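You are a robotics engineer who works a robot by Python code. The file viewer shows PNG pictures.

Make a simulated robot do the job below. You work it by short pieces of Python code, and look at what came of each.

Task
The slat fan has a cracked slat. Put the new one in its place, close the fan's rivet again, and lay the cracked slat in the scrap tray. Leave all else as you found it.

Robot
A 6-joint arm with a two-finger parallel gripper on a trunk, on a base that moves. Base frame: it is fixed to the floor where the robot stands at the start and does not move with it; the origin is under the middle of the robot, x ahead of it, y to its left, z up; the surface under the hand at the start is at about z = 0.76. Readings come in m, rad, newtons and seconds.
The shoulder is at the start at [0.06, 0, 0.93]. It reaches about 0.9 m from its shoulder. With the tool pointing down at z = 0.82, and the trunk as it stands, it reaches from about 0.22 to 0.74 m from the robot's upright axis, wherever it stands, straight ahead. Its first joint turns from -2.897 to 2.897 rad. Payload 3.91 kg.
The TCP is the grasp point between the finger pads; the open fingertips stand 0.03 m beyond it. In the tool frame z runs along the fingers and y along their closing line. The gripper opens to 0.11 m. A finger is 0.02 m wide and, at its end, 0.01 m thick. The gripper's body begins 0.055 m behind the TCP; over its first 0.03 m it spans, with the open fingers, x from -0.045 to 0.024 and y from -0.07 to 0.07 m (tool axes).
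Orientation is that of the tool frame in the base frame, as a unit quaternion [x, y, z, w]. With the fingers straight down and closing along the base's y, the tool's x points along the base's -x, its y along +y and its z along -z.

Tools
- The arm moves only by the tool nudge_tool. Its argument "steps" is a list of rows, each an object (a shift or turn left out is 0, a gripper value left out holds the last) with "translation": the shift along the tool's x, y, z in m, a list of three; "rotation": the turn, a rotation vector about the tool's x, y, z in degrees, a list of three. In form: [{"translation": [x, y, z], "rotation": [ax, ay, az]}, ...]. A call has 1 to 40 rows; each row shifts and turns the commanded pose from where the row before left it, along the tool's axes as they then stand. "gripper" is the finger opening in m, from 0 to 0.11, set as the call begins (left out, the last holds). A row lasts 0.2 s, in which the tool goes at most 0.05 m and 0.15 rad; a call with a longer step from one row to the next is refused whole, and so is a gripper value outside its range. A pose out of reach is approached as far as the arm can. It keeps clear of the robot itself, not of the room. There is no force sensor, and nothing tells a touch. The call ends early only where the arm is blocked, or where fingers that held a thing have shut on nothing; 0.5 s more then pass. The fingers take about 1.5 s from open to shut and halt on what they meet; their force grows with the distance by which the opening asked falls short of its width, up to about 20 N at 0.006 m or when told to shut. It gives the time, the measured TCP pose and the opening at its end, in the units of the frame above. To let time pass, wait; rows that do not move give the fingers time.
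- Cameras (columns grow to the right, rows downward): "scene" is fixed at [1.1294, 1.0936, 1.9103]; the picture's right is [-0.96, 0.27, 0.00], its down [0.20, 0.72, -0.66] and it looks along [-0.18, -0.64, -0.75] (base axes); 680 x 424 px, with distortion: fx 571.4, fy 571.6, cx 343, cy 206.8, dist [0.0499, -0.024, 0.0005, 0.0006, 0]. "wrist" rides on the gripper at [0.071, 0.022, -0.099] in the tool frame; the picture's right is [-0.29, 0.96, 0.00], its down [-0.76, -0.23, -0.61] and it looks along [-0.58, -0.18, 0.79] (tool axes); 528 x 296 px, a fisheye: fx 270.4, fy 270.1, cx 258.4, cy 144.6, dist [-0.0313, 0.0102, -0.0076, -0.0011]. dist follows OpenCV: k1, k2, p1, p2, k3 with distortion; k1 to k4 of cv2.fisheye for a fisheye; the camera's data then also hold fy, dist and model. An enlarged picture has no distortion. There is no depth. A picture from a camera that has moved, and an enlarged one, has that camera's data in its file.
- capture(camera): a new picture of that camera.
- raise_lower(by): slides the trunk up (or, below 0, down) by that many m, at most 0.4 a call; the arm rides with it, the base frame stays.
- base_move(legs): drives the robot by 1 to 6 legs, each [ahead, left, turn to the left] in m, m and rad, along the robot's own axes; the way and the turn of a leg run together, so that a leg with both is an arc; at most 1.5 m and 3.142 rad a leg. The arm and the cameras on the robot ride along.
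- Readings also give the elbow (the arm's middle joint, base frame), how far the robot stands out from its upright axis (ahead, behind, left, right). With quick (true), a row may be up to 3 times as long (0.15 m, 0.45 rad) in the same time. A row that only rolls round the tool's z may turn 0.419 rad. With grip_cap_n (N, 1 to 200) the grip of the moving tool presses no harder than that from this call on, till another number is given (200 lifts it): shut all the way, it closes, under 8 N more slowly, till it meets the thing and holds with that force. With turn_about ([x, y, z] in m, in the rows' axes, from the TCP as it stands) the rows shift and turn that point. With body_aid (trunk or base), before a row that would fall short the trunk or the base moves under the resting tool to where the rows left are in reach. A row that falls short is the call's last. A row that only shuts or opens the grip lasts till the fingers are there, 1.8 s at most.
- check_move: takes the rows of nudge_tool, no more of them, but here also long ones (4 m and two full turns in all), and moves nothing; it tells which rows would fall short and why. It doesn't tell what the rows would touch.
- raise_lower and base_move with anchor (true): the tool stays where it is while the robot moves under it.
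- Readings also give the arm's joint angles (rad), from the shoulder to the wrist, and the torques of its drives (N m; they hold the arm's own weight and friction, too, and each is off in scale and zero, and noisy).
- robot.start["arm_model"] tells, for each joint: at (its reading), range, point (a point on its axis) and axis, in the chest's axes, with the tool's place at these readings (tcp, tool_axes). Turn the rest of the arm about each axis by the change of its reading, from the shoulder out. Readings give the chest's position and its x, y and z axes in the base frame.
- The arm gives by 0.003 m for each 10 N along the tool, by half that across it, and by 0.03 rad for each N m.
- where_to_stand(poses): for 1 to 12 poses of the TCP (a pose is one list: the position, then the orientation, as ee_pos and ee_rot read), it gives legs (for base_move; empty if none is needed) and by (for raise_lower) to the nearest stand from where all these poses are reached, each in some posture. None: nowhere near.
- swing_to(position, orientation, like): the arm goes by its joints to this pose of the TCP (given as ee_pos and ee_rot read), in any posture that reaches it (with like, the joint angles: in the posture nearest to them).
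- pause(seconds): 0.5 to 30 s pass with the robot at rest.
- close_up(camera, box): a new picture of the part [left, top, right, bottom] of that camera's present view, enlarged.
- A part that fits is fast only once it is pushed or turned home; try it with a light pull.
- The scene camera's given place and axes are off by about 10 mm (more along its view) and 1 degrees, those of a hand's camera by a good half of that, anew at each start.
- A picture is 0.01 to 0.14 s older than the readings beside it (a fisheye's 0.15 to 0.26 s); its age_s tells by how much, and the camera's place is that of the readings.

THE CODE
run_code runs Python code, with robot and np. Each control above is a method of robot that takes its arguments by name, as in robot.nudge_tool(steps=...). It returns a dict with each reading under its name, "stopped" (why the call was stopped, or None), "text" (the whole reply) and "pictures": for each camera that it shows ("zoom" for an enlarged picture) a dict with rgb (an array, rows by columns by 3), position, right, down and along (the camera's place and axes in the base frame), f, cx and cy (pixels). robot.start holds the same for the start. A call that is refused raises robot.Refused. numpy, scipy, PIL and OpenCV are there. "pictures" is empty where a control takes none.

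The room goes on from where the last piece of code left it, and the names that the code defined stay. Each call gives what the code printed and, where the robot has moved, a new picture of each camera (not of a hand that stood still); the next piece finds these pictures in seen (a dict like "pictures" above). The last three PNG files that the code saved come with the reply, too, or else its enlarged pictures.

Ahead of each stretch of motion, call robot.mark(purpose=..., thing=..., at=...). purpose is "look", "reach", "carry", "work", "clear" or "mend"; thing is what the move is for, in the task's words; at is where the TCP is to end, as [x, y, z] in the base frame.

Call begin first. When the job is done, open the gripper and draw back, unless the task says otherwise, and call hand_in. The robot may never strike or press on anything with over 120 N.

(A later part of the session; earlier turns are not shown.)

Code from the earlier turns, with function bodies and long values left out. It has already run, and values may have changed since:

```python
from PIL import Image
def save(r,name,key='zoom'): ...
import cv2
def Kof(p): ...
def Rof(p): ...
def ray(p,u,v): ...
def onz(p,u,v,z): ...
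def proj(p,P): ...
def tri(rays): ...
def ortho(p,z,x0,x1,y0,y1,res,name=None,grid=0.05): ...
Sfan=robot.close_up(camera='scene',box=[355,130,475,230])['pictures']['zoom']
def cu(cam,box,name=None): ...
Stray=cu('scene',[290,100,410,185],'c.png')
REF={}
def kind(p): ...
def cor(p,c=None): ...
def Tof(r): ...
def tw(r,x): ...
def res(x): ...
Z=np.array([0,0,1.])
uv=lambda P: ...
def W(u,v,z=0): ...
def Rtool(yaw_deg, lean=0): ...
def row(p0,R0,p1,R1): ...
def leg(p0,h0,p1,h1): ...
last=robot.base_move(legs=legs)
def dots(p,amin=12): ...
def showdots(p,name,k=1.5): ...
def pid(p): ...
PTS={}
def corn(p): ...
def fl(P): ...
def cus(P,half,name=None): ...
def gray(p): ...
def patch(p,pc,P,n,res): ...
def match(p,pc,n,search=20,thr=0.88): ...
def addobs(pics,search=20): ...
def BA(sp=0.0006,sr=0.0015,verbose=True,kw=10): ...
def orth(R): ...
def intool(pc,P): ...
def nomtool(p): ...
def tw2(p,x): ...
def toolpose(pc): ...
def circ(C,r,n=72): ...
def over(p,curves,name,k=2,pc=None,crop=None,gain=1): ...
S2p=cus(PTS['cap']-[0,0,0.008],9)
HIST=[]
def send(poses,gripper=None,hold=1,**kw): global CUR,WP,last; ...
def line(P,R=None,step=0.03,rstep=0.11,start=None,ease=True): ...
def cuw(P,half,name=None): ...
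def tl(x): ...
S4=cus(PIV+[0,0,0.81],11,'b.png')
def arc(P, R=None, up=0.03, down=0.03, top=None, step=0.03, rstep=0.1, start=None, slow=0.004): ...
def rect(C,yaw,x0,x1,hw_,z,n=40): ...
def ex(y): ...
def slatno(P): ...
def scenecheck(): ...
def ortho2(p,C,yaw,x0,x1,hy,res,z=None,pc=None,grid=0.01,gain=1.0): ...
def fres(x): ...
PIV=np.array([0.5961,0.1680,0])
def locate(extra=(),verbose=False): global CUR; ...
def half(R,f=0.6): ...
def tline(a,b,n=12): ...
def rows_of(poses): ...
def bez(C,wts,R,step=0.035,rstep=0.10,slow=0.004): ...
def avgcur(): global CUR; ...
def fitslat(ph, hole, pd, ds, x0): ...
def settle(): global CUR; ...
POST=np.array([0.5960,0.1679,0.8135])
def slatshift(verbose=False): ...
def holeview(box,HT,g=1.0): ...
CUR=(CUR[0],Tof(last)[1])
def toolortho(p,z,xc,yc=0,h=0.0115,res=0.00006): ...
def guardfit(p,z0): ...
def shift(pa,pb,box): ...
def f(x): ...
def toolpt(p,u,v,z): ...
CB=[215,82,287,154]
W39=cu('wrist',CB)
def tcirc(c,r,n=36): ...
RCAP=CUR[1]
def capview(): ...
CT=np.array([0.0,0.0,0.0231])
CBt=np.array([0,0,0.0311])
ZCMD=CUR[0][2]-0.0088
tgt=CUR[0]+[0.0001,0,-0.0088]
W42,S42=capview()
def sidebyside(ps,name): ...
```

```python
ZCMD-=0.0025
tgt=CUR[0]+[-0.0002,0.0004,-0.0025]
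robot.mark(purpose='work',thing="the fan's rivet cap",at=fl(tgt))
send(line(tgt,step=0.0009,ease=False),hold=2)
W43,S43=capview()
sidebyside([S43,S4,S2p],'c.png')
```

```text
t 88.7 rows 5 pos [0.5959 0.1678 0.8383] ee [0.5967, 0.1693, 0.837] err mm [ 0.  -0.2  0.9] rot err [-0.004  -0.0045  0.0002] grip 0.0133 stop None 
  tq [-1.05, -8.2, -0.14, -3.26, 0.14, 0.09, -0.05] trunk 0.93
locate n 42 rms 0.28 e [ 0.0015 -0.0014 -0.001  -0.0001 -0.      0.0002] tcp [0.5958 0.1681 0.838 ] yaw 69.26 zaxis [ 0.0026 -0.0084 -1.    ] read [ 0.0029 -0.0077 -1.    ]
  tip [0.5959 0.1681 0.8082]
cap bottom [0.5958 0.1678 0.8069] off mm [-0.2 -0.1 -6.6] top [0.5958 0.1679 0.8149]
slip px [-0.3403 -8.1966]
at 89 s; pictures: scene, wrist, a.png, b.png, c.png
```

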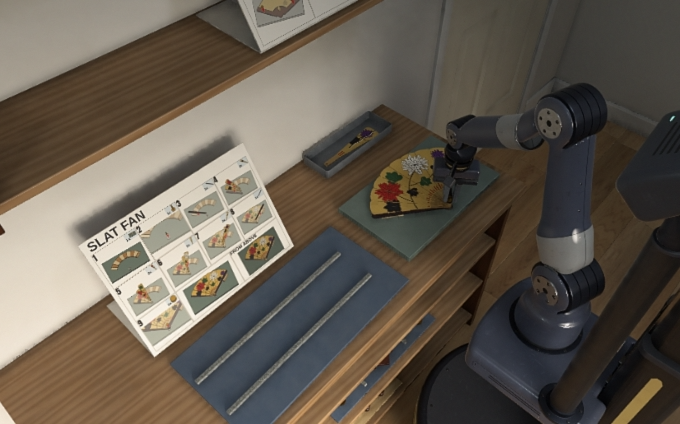

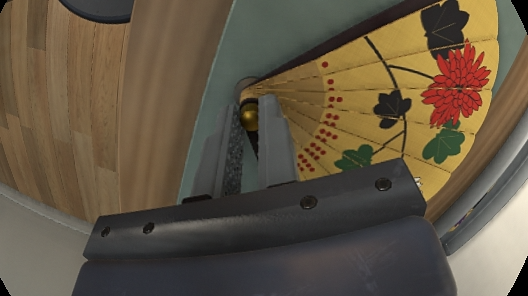

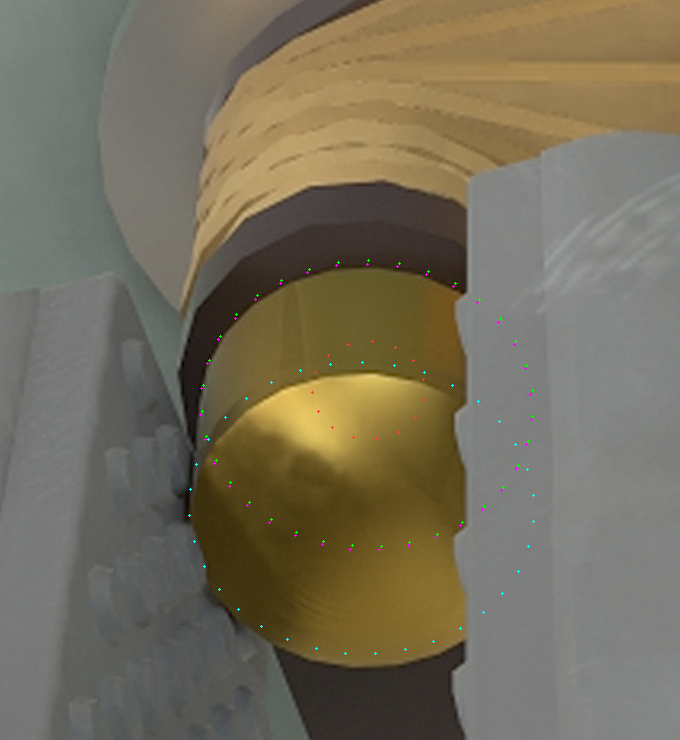

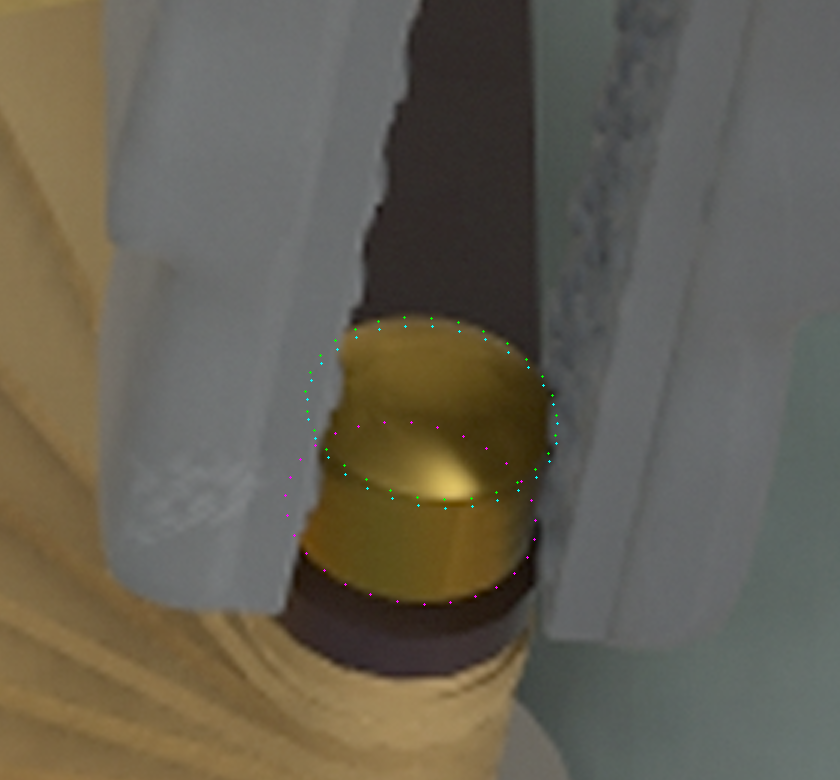

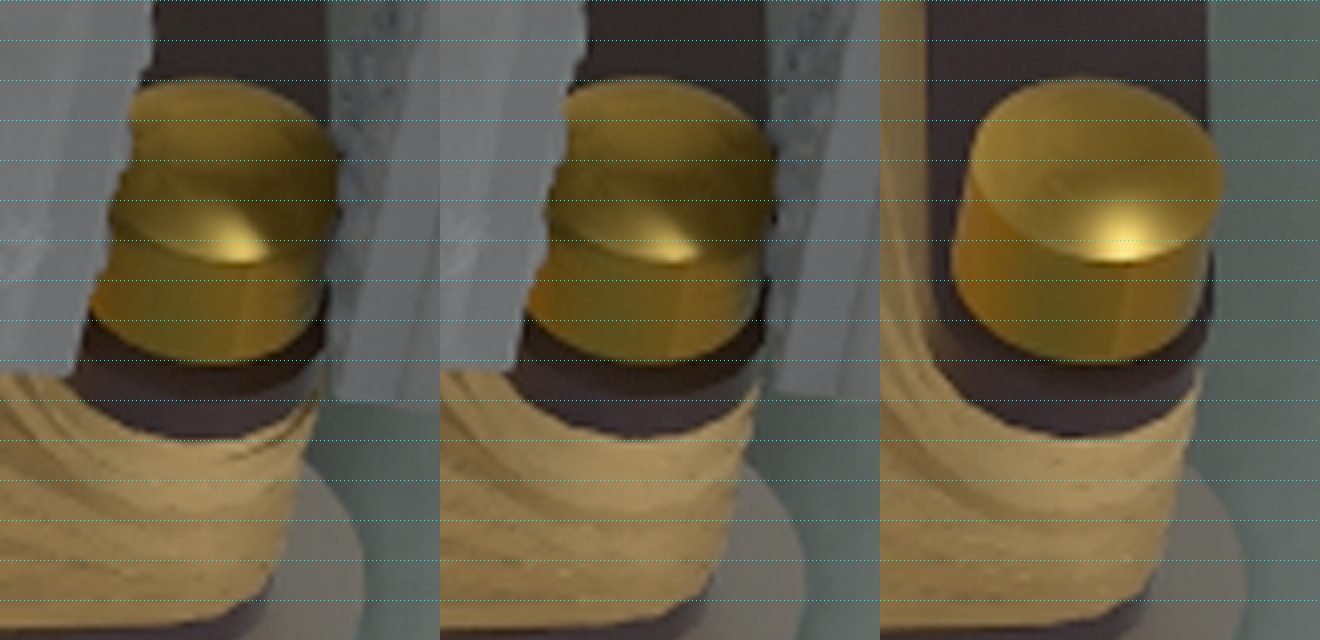

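```python
print(ZCMD)
tgt=CUR[0]+[0,0,0.0049]
robot.mark(purpose='work',thing="the fan's rivet cap",at=fl(CUR[0]+[0,0,0.001]))
send(line(tgt,step=0.0013),hold=2)
W44,S44=capview()
sidebyside([S44,S43,S2p],'c.png')
for k in range(5):
    r=robot.check_move(steps=[{'translation':[0,0,0]}]); print(r.get('joint torques'))
```

```text
0.8339126335207558
t 90.0 rows 6 pos [0.5962 0.1688 0.8373] ee [0.597, 0.1693, 0.837] err mm [ 0.4  0.7 -5.6] rot err [ 0.0044  0.0011 -0.0016] grip 0.0133 stop None 
  tq [-1.79, -12.83, -0.27, -6.36, 0.48, 0.4, -0.01] trunk 0.9299
locate n 41 rms 0.29 e [ 0.0001 -0.0005  0.0014  0.0003  0.0009 -0.0001] tcp [0.596  0.1681 0.8379] yaw 69.26 zaxis [-0.0007 -0.006  -1.    ] read [ 0.0001 -0.0072 -1.    ]
  tip [0.5961 0.1682 0.8081]
cap bottom [0.596  0.1679 0.8068] off mm [-0.   0.  -6.7] top [0.596  0.168  0.8148]
slip px [-0.1588 -8.3803]
None
None
None
None
None
at 90 s; pictures: scene, wrist, a.png, b.png, c.png
```

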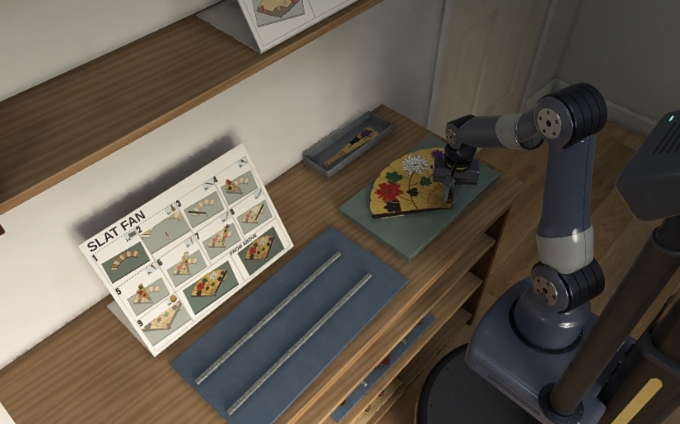

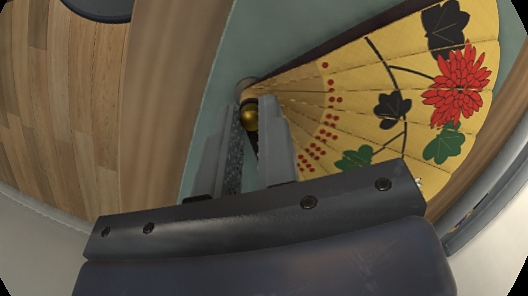

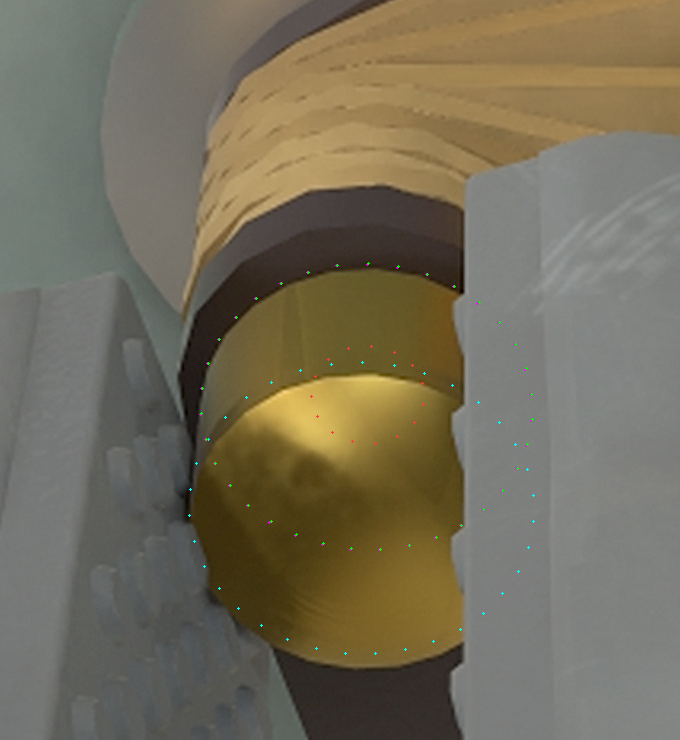

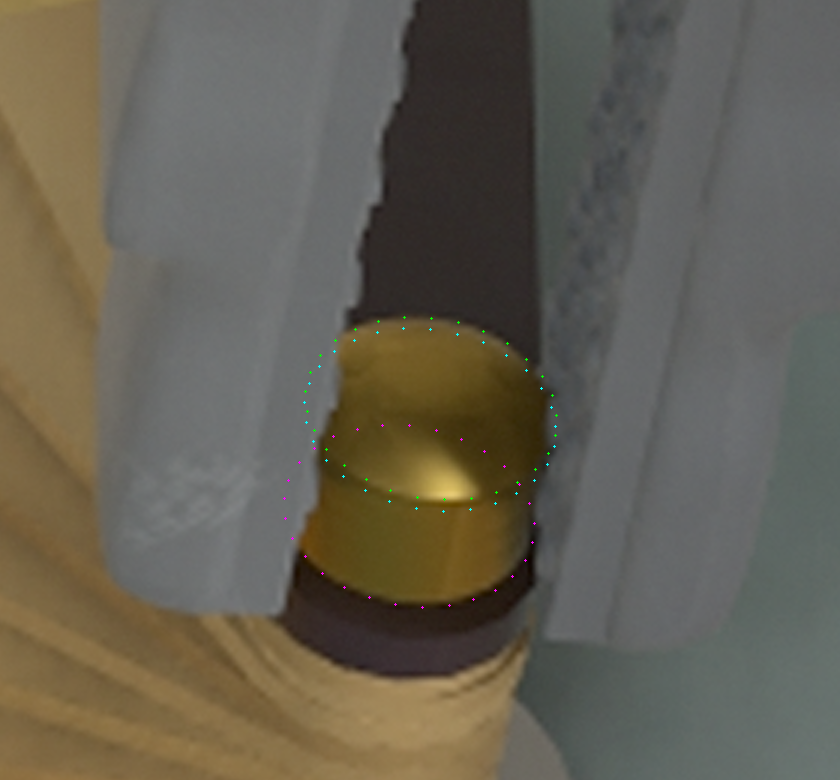

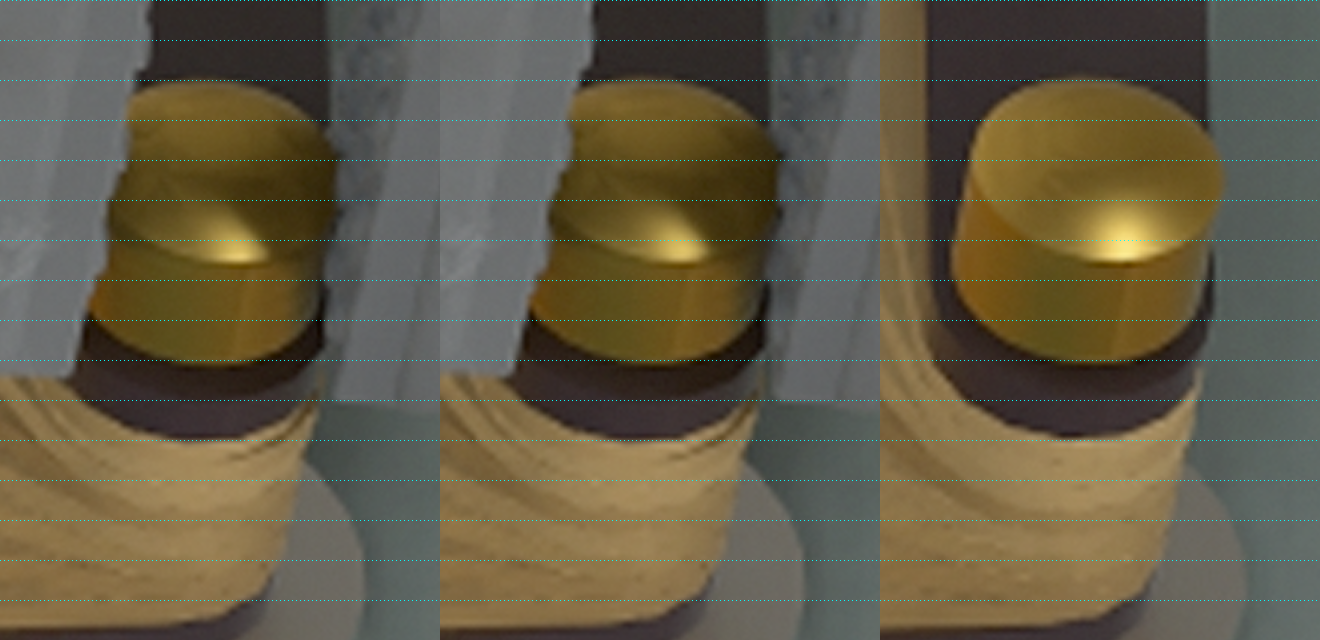

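```python
send([(CUR[0]+[-0.0002,0,0.001],CUR[1])],hold=2)
W45,S45=capview()
sidebyside([S45,S43,S2p],'c.png')
print(last['joint angles'],HIST[-2][0]['joint angles'],HIST[-3][0]['joint angles'])
print(shift(S44,S45,(230,200,300,275)))
```

```text
t 90.7 rows 3 pos [0.596  0.1669 0.8385] ee [0.5969, 0.1691, 0.837] err mm [ 0.2 -1.2 -0.4] rot err [ 0.0014  0.0034 -0.001 ] grip 0.0133 stop None 
  tq [-1.15, -14.22, -0.1, -7.96, 0.31, -0.15, -0.02] trunk 0.9299
locate n 41 rms 0.27 e [ 0.0004  0.      0.0013 -0.0006 -0.0009 -0.    ] tcp [0.5959 0.1679 0.8379] yaw 69.26 zaxis [ 0.     -0.0025 -1.    ] read [ 0.0006 -0.0044 -1.    ]
  tip [0.5961 0.1681 0.8081]
cap bottom [0.5959 0.1679 0.8068] off mm [-0.1 -0.  -6.7] top [0.5959 0.1679 0.8148]
slip px [-0.037  -8.0404]
[0.321, 0.457, 0.0, 1.761, 0.0, 0.92, 0.611] [0.319, 0.456, 0.0, 1.763, -0.002, 0.916, 0.613] [0.323, 0.456, 0.0, 1.765, 0.002, 0.913, 0.609]
[-0.1624 -0.3585]
at 91 s; pictures: scene, wrist, a.png, b.png, c.png
```

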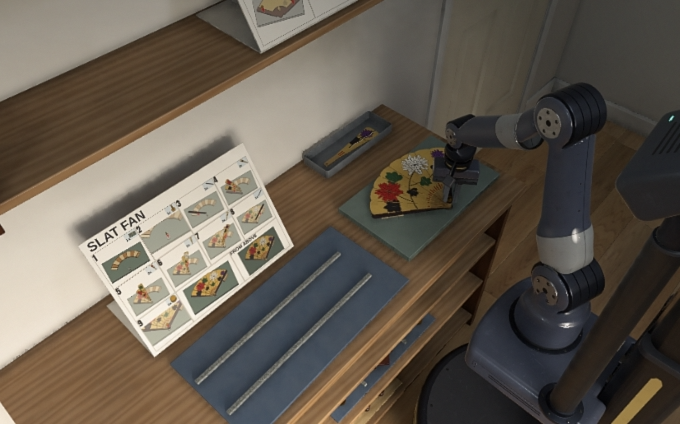

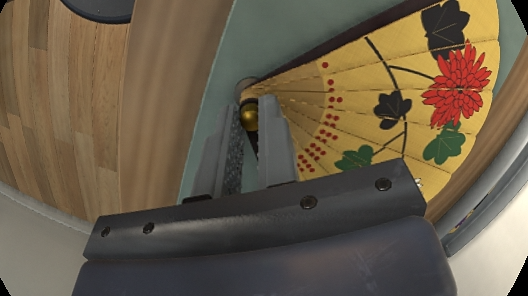

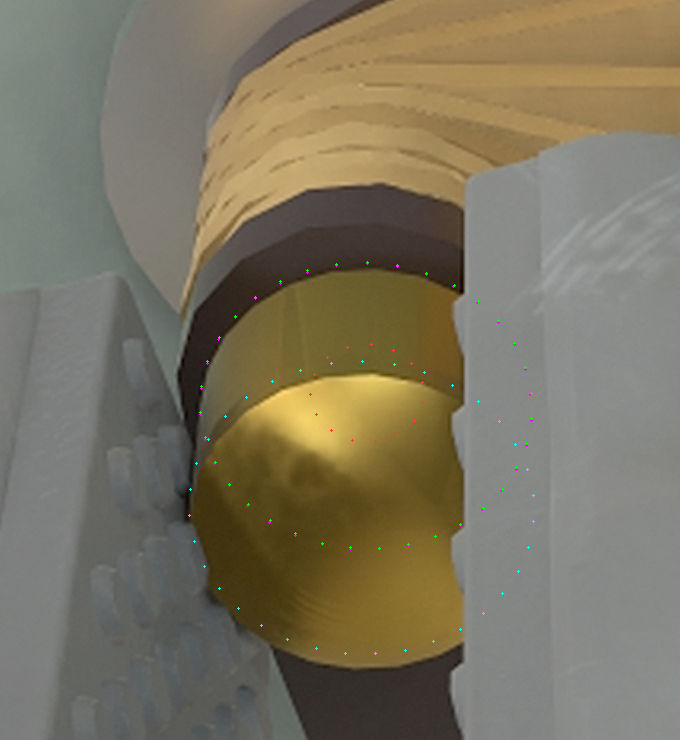

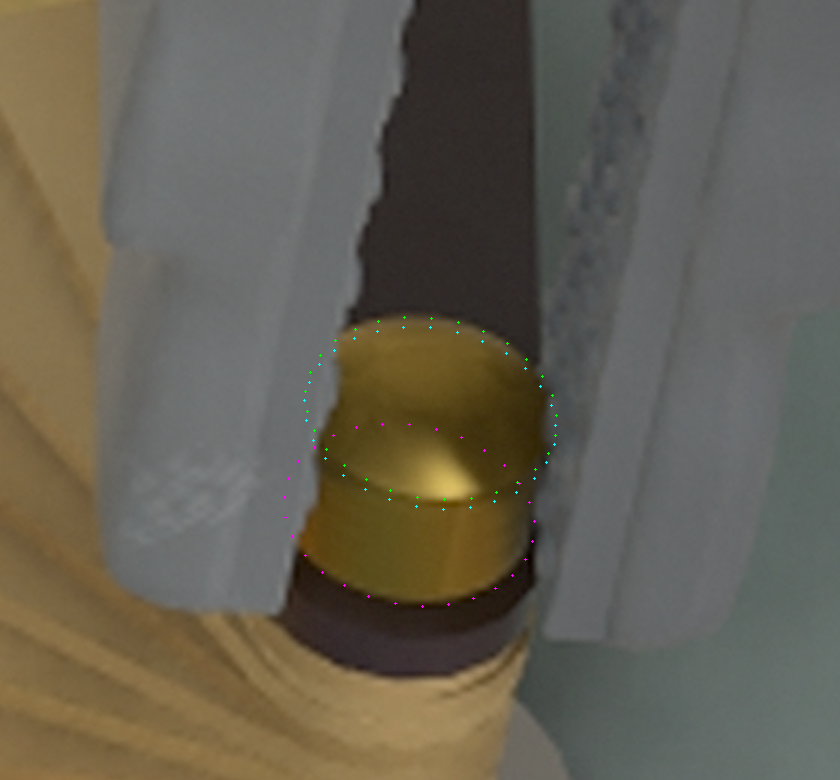

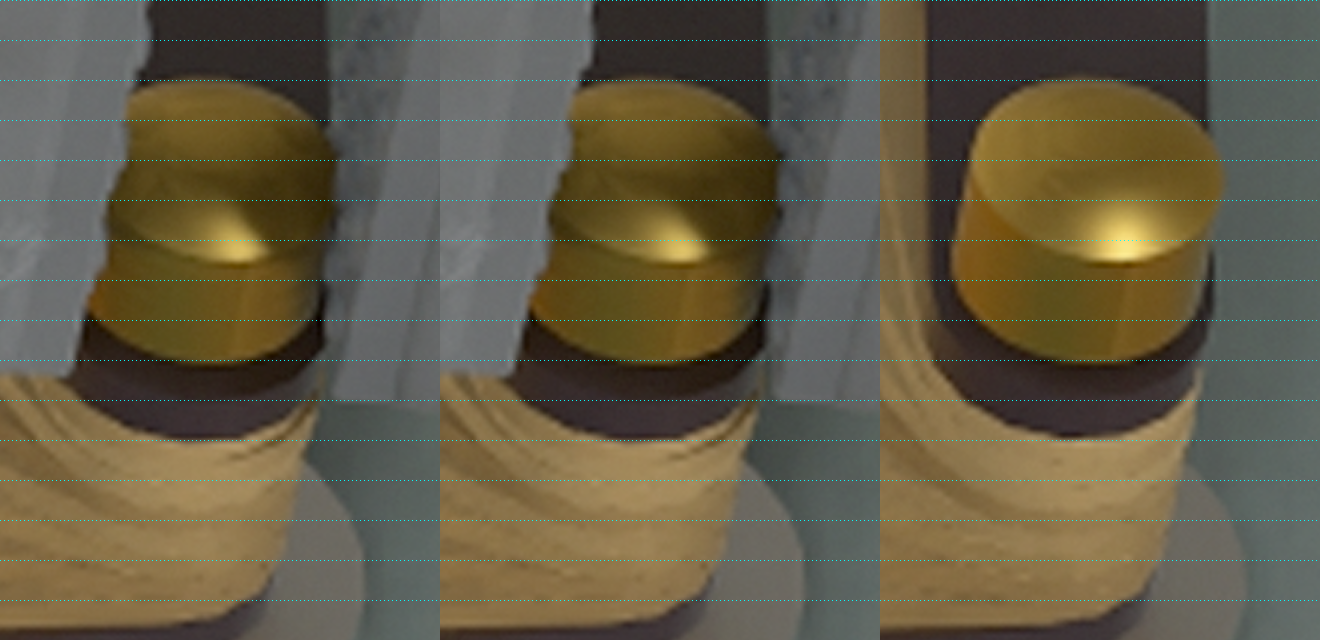

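```python
tgt=W(0.60,-0.10,0.96)
robot.mark(purpose='clear',thing="the fan's rivet cap",at=fl(tgt))
send([],gripper=0.04,hold=1)
avgcur(); a=CUR[0]+Z*0.07
send(bez([a,a,tgt],[0,0,1],CUR[1],step=0.03,slow=0.008),gripper=0.11,hold=2)
slatshift(True)
E1=cu('scene',[355,130,475,230]); E2=cu('scene',[290,100,410,185]); E3=cus(PTS['cap']-[0,0,0.008],9); E4=cu('scene',[165,225,410,424]); E5=cu('scene',[70,135,300,365])
Image.fromarray(np.vstack([np.hstack([E1['rgb'],Sfan['rgb']]),np.hstack([E2['rgb'],Stray['rgb']])])).save('a.png')
sidebyside([E3,S2p],'b.png')
Image.fromarray(np.vstack([np.hstack([E4['rgb'],REF['rails']['rgb']]),np.hstack([E5['rgb'],REF['sheet']['rgb']])])).save('c.png')
```

```text
t 91.5 rows 1 pos [0.5967 0.1681 0.8391] ee [0.5964, 0.1683, 0.8399] err mm [0.8 0.1 1.2] rot err [-0.0003 -0.001   0.0007] grip 0.04 stop None 
  tq [-0.43, -11.95, -0.19, -6.18, 0.12, -0.05, 0.0] trunk 0.93
t 93.8 rows 10 pos [0.5583 0.2388 0.9595] ee [0.559, 0.239, 0.9597] err mm [-1.5  0.7 -0.5] rot err [ 0.0016  0.0001 -0.001 ] grip 0.11 stop None 
  tq [-1.22, -7.34, -0.32, -7.72, 0.07, -0.14, 0.0] trunk 0.9299
slat 1 4 [-0.01 -0.01] mm 0.05 deg dz 0.28
slat 2 10 [-0.04  0.01] mm 0.04 deg dz 0.23
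slat 3 10 [-0.06  0.05] mm 0.03 deg dz 0.2
slat 4 6 [-0.07  0.08] mm 0.03 deg dz 0.27
slat 5 9 [0.06 0.18] mm -0.04 deg dz 0.32
slat 6 9 [0.02 0.13] mm -0.01 deg dz 0.28
slat 7 11 [-0.05  0.1 ] mm 0.0 deg dz 0.37
at 94 s; pictures: scene, wrist, a.png, b.png, c.png
```

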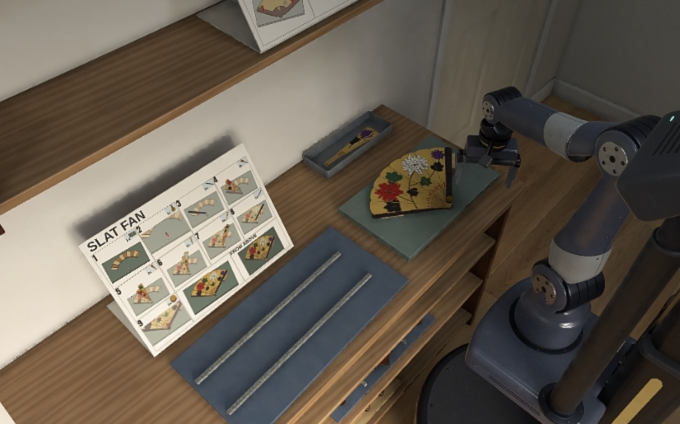

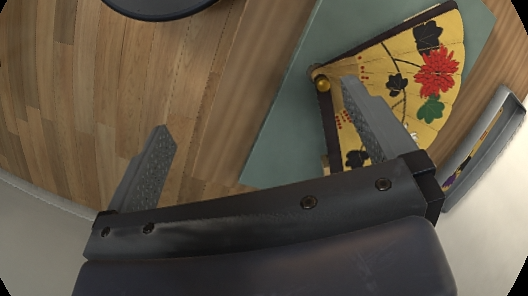

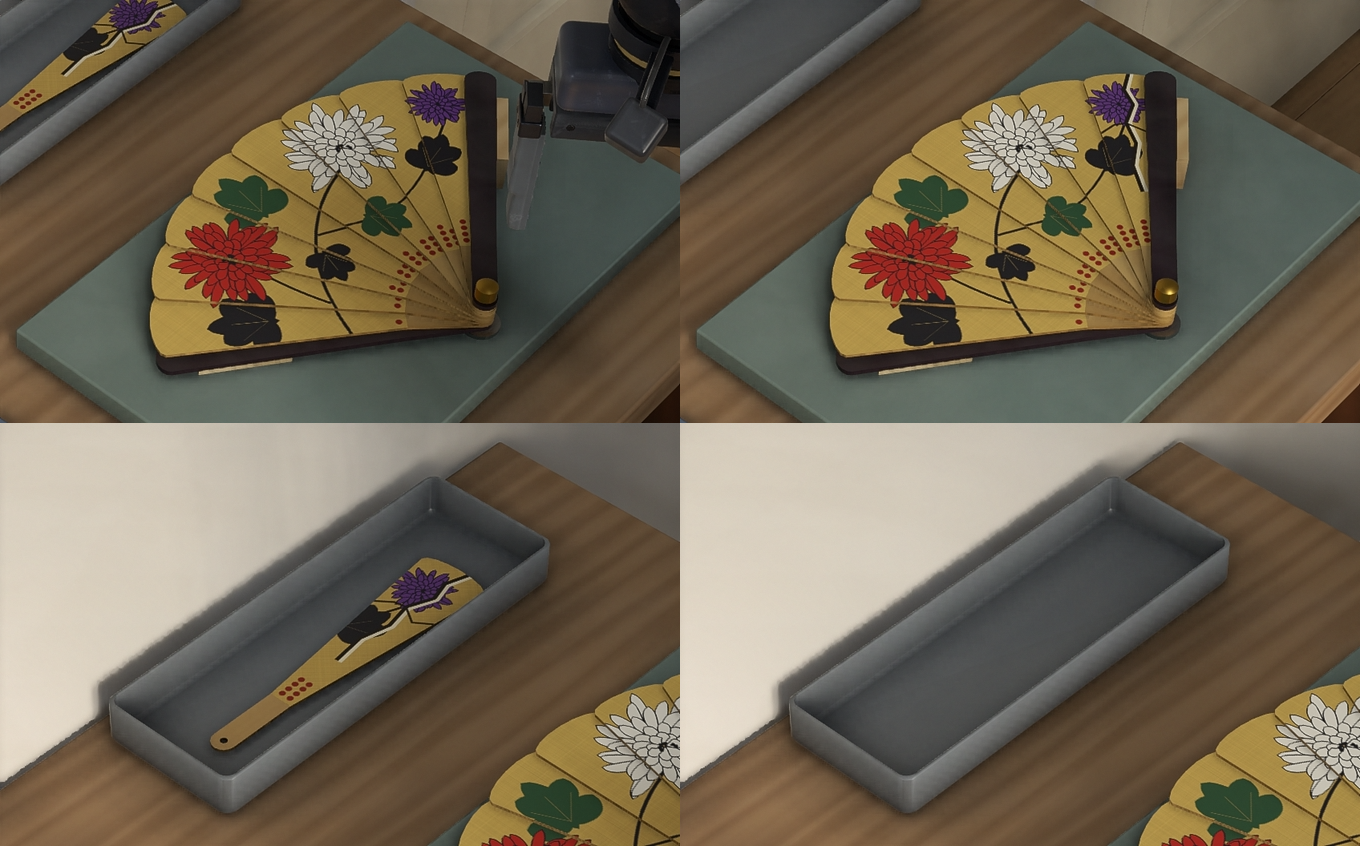

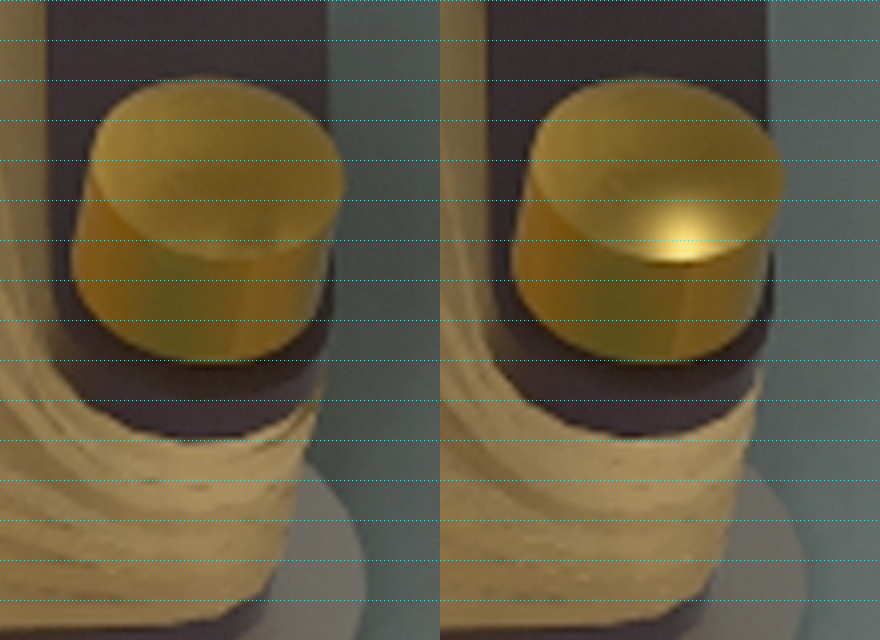

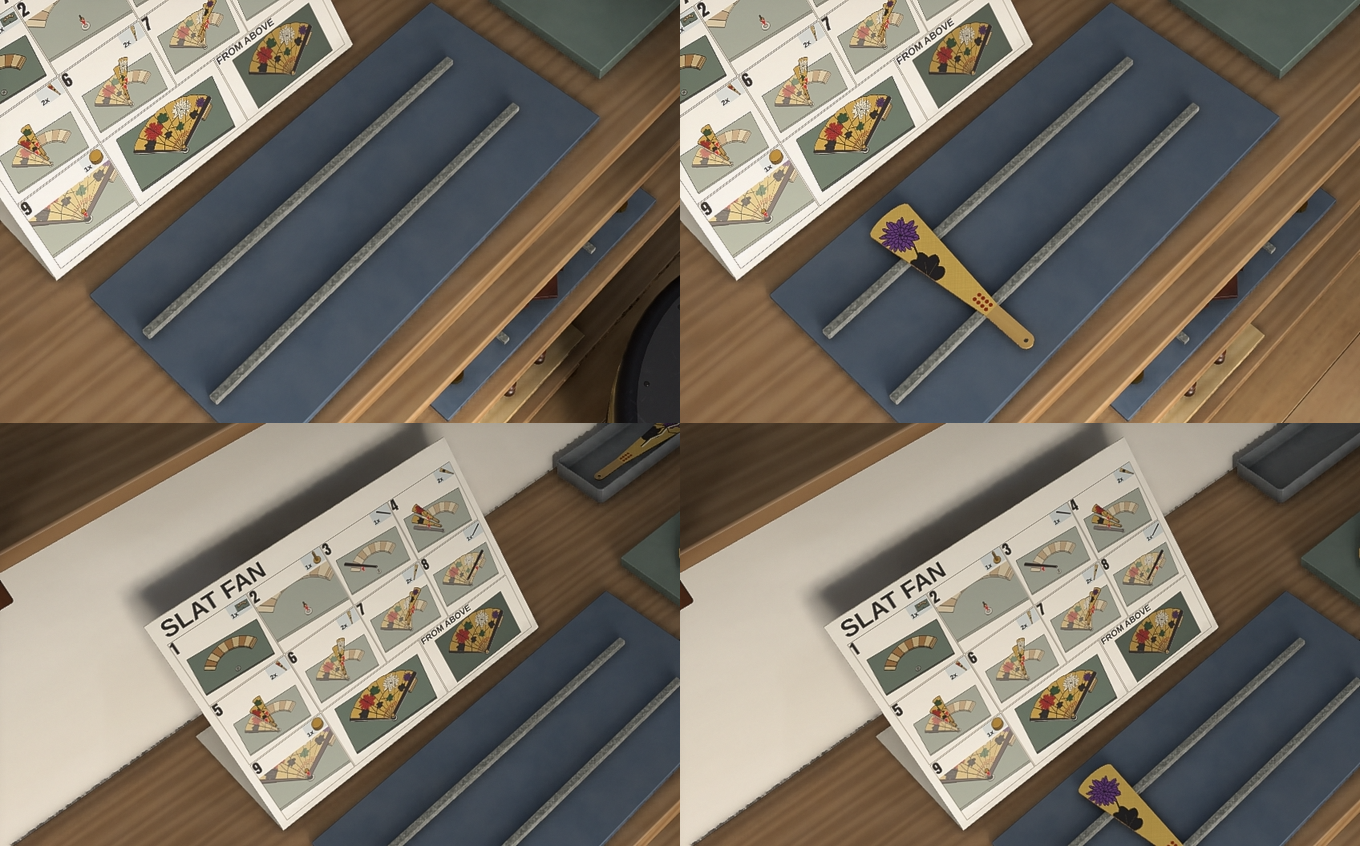

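Request:
hand_in()

```text
Handed in.
```

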